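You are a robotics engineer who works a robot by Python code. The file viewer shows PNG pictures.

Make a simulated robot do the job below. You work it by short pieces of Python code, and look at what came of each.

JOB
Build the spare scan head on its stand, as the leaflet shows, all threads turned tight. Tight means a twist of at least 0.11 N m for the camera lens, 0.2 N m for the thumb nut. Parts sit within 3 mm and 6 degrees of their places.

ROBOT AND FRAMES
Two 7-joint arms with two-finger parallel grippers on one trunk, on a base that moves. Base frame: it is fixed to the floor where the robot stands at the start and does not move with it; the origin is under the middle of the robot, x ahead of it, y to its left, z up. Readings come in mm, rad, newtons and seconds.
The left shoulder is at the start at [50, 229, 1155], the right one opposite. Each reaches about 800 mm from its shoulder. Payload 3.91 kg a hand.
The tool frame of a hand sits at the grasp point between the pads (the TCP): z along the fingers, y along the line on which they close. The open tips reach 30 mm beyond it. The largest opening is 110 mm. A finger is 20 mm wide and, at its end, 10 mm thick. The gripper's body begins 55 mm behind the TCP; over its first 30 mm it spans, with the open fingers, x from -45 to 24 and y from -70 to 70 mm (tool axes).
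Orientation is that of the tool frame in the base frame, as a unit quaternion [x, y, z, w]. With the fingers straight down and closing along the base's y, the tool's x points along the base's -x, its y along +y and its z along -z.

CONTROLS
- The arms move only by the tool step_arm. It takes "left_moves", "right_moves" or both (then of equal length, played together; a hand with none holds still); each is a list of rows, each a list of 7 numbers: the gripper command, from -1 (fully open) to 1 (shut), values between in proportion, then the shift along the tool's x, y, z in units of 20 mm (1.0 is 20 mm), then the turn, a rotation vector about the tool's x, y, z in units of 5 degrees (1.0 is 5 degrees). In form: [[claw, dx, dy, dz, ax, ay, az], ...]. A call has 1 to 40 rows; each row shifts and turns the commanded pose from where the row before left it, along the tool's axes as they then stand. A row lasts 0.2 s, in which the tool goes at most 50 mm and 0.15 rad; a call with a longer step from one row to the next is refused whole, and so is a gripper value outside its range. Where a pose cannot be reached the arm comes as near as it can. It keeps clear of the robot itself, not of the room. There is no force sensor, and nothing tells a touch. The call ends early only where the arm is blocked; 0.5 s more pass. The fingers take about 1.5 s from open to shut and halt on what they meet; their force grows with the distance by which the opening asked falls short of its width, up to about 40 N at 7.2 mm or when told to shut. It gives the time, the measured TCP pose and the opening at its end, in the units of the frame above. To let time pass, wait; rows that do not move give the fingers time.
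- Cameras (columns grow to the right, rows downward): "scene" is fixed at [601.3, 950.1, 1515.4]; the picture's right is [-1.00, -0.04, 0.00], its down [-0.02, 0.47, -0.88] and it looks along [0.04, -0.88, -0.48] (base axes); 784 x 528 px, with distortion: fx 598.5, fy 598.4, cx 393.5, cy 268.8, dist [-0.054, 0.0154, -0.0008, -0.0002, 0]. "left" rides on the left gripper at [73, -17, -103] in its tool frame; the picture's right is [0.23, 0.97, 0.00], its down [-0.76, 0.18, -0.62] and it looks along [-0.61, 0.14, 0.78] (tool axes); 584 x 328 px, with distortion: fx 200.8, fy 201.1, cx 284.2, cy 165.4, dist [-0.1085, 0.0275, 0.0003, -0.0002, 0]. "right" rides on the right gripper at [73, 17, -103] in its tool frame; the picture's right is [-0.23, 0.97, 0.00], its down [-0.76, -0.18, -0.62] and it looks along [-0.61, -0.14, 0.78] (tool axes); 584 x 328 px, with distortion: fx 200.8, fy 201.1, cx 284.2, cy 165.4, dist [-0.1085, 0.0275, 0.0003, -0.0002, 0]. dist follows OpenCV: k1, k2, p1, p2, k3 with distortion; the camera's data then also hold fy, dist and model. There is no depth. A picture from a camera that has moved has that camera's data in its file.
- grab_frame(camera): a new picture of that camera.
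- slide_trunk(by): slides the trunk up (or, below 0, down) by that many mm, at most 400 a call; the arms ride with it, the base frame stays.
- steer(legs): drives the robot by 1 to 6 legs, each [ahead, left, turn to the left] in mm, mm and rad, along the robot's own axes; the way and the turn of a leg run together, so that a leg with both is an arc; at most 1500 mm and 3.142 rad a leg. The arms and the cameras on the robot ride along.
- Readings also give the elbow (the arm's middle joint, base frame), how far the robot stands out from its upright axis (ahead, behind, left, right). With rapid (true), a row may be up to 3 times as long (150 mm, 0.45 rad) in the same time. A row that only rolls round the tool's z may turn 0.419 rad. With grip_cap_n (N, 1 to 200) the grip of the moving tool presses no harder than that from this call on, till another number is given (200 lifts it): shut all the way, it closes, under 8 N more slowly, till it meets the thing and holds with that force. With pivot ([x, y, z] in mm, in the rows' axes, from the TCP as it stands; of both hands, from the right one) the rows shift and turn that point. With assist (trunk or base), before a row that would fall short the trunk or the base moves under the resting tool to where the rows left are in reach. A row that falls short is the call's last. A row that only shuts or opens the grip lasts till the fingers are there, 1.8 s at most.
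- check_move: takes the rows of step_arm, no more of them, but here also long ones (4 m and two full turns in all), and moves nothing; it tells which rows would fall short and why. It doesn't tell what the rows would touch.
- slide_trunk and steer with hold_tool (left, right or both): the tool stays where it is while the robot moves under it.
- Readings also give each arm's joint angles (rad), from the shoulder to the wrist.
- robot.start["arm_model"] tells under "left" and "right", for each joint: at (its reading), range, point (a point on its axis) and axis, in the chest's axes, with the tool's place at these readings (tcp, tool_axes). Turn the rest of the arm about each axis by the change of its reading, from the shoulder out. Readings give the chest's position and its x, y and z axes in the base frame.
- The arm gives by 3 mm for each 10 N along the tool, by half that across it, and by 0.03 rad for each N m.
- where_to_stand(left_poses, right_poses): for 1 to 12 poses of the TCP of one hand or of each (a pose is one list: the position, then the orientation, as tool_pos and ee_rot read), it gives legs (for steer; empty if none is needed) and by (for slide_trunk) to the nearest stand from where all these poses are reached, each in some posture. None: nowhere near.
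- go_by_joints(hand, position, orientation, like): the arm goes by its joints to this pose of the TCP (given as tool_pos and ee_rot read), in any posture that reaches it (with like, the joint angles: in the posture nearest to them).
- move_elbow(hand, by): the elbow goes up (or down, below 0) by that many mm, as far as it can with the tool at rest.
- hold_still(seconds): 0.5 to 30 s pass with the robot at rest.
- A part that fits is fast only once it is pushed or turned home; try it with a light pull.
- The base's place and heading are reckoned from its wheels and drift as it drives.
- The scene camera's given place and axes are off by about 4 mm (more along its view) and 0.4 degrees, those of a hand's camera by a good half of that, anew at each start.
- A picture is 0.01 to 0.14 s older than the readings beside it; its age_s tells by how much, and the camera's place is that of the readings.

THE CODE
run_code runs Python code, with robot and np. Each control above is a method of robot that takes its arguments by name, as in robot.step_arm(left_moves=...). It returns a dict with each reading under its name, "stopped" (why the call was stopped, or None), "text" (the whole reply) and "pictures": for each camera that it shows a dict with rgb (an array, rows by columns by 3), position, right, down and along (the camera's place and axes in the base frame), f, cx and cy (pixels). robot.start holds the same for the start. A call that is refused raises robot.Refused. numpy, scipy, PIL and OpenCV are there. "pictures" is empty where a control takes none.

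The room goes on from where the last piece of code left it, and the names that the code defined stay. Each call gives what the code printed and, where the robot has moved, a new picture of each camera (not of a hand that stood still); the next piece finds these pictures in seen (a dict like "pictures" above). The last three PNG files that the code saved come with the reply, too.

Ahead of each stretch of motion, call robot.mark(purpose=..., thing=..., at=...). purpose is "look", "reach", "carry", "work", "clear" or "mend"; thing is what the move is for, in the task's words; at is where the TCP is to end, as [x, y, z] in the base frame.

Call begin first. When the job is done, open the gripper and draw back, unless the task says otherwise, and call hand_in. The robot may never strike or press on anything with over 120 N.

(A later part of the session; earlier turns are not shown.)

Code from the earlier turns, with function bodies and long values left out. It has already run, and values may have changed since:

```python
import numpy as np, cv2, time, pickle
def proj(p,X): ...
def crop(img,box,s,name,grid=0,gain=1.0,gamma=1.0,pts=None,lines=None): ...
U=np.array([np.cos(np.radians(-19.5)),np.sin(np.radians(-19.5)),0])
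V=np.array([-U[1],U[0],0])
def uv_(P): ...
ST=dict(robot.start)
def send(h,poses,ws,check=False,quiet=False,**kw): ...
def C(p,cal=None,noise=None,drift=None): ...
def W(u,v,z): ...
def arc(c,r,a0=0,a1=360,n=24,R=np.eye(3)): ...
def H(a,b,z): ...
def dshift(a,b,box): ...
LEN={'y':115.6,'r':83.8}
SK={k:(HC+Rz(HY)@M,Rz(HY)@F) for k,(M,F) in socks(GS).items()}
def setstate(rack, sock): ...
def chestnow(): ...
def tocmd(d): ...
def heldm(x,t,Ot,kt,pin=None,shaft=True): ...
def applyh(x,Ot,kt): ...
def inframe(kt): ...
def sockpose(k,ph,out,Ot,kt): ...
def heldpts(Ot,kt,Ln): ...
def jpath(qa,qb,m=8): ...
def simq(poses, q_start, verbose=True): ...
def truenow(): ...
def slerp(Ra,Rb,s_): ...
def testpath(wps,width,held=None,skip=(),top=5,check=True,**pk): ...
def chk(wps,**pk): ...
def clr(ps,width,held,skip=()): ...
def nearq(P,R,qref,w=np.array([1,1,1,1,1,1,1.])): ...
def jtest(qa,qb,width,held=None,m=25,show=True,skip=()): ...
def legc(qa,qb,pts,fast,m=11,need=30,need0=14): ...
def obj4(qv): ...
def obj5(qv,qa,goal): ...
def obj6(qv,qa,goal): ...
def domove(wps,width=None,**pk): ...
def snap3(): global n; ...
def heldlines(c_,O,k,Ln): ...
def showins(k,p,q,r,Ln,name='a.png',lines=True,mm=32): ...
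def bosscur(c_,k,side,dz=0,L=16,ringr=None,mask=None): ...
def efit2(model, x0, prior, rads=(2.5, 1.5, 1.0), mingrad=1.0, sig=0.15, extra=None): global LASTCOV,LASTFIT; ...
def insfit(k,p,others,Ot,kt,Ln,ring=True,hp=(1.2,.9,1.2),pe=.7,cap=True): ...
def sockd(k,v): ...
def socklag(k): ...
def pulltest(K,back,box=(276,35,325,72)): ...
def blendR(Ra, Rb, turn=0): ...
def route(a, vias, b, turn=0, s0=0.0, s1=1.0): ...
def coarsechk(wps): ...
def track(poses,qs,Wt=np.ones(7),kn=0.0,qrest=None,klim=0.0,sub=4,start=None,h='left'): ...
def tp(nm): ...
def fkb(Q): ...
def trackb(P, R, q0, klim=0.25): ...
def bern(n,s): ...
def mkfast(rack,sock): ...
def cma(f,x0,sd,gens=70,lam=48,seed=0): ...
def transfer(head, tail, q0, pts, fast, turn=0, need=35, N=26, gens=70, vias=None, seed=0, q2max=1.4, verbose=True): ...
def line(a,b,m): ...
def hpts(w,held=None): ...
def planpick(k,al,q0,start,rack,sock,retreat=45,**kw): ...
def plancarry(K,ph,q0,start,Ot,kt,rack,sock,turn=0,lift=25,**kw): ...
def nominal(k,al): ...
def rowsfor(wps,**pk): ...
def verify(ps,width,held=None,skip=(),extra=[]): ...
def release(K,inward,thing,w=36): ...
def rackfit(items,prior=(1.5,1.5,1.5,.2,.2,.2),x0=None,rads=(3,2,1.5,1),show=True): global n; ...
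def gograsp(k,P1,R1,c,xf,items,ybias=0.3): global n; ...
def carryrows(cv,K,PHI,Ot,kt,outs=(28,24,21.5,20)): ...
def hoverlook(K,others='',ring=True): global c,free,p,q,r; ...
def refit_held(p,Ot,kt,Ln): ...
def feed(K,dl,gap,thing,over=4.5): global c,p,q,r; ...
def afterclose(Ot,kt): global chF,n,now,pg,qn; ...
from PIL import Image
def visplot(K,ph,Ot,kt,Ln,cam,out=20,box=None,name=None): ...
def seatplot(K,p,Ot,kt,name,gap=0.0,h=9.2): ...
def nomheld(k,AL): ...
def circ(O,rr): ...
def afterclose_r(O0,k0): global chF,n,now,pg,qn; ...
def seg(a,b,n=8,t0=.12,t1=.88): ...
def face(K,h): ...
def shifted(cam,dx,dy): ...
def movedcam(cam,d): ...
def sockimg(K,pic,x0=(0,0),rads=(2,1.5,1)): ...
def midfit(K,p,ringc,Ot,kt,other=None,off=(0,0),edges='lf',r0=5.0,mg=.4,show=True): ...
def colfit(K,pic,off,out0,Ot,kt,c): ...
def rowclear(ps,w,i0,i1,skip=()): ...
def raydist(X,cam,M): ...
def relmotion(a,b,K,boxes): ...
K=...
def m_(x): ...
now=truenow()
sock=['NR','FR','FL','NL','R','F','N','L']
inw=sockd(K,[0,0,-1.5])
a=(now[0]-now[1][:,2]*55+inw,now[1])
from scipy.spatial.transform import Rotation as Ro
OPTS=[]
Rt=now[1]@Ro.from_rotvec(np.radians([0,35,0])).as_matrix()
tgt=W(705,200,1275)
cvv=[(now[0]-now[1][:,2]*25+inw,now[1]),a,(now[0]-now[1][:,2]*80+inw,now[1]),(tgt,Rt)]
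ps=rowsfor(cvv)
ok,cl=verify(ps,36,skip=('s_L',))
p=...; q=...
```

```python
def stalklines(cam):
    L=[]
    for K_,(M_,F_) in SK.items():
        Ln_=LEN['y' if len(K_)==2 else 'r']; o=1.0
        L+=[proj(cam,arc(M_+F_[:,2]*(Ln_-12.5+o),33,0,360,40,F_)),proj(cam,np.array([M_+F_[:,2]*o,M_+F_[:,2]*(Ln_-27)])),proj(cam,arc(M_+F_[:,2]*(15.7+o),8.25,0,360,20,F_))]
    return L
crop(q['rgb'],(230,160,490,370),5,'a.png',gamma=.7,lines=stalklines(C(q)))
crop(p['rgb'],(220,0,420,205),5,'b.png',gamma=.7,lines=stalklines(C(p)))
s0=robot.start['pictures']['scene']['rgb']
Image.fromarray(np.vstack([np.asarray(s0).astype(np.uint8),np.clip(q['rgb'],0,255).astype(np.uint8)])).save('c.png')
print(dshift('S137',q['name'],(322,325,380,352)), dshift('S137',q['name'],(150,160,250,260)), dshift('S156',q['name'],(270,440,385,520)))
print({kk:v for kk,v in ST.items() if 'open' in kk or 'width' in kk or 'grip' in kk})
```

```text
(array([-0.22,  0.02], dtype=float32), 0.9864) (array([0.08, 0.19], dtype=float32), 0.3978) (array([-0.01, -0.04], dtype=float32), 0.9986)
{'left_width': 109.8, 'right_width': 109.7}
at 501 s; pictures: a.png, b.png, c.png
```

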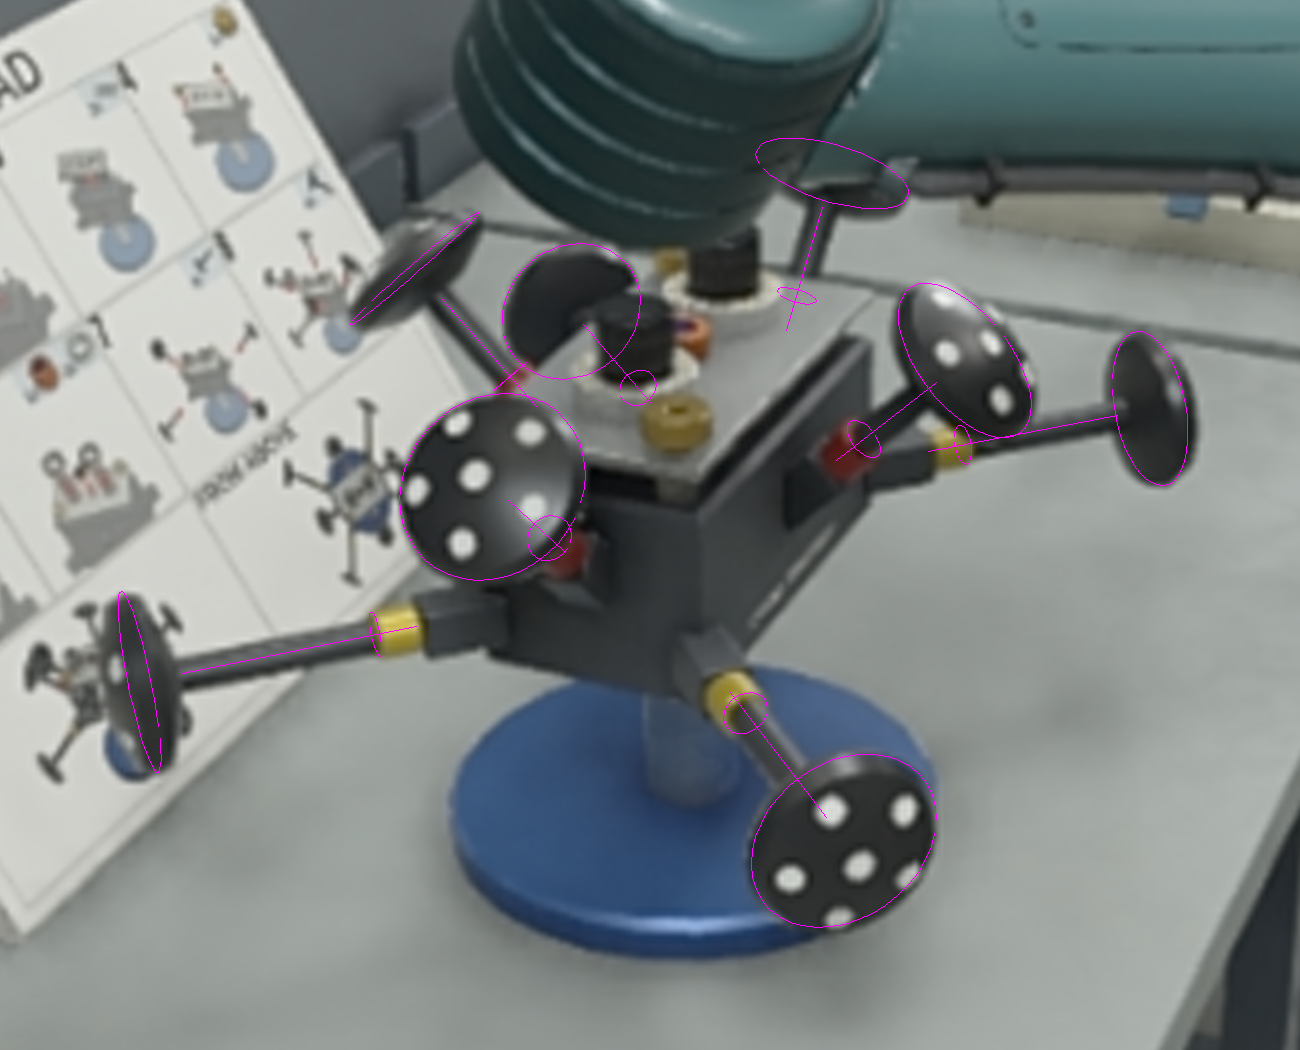

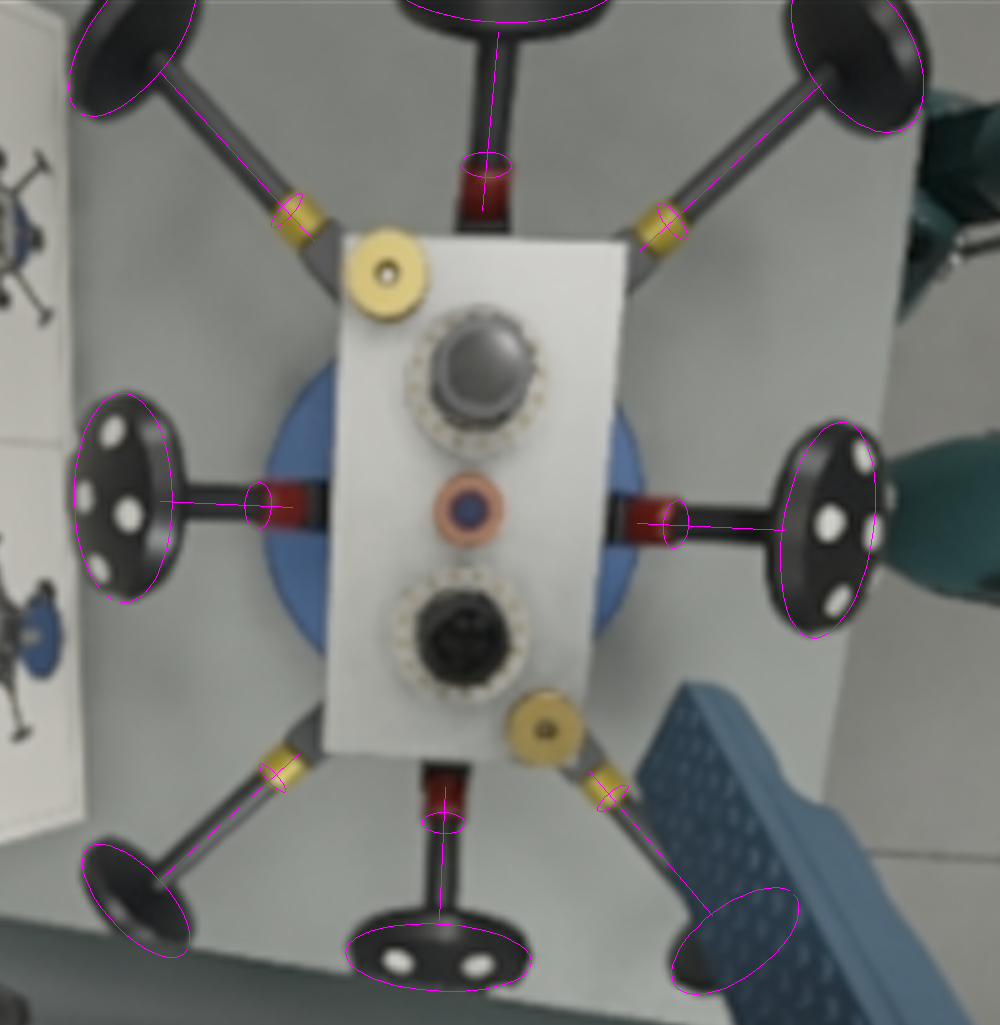

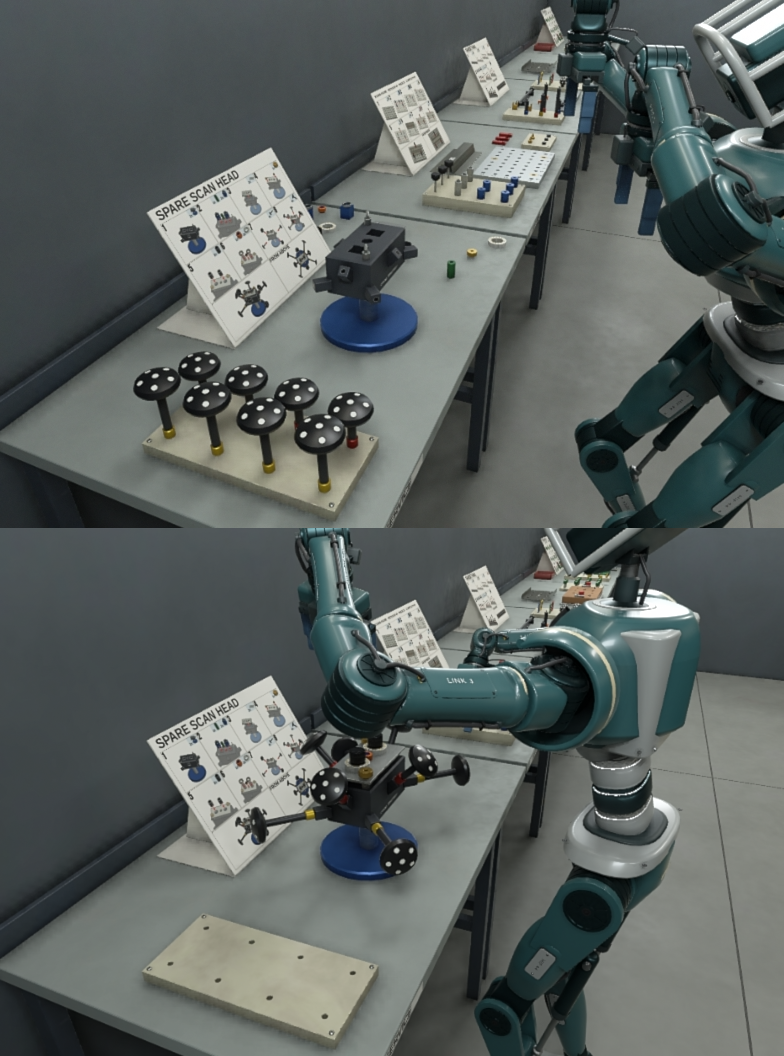

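Request:
hand_in()

```text
Handed in.
```

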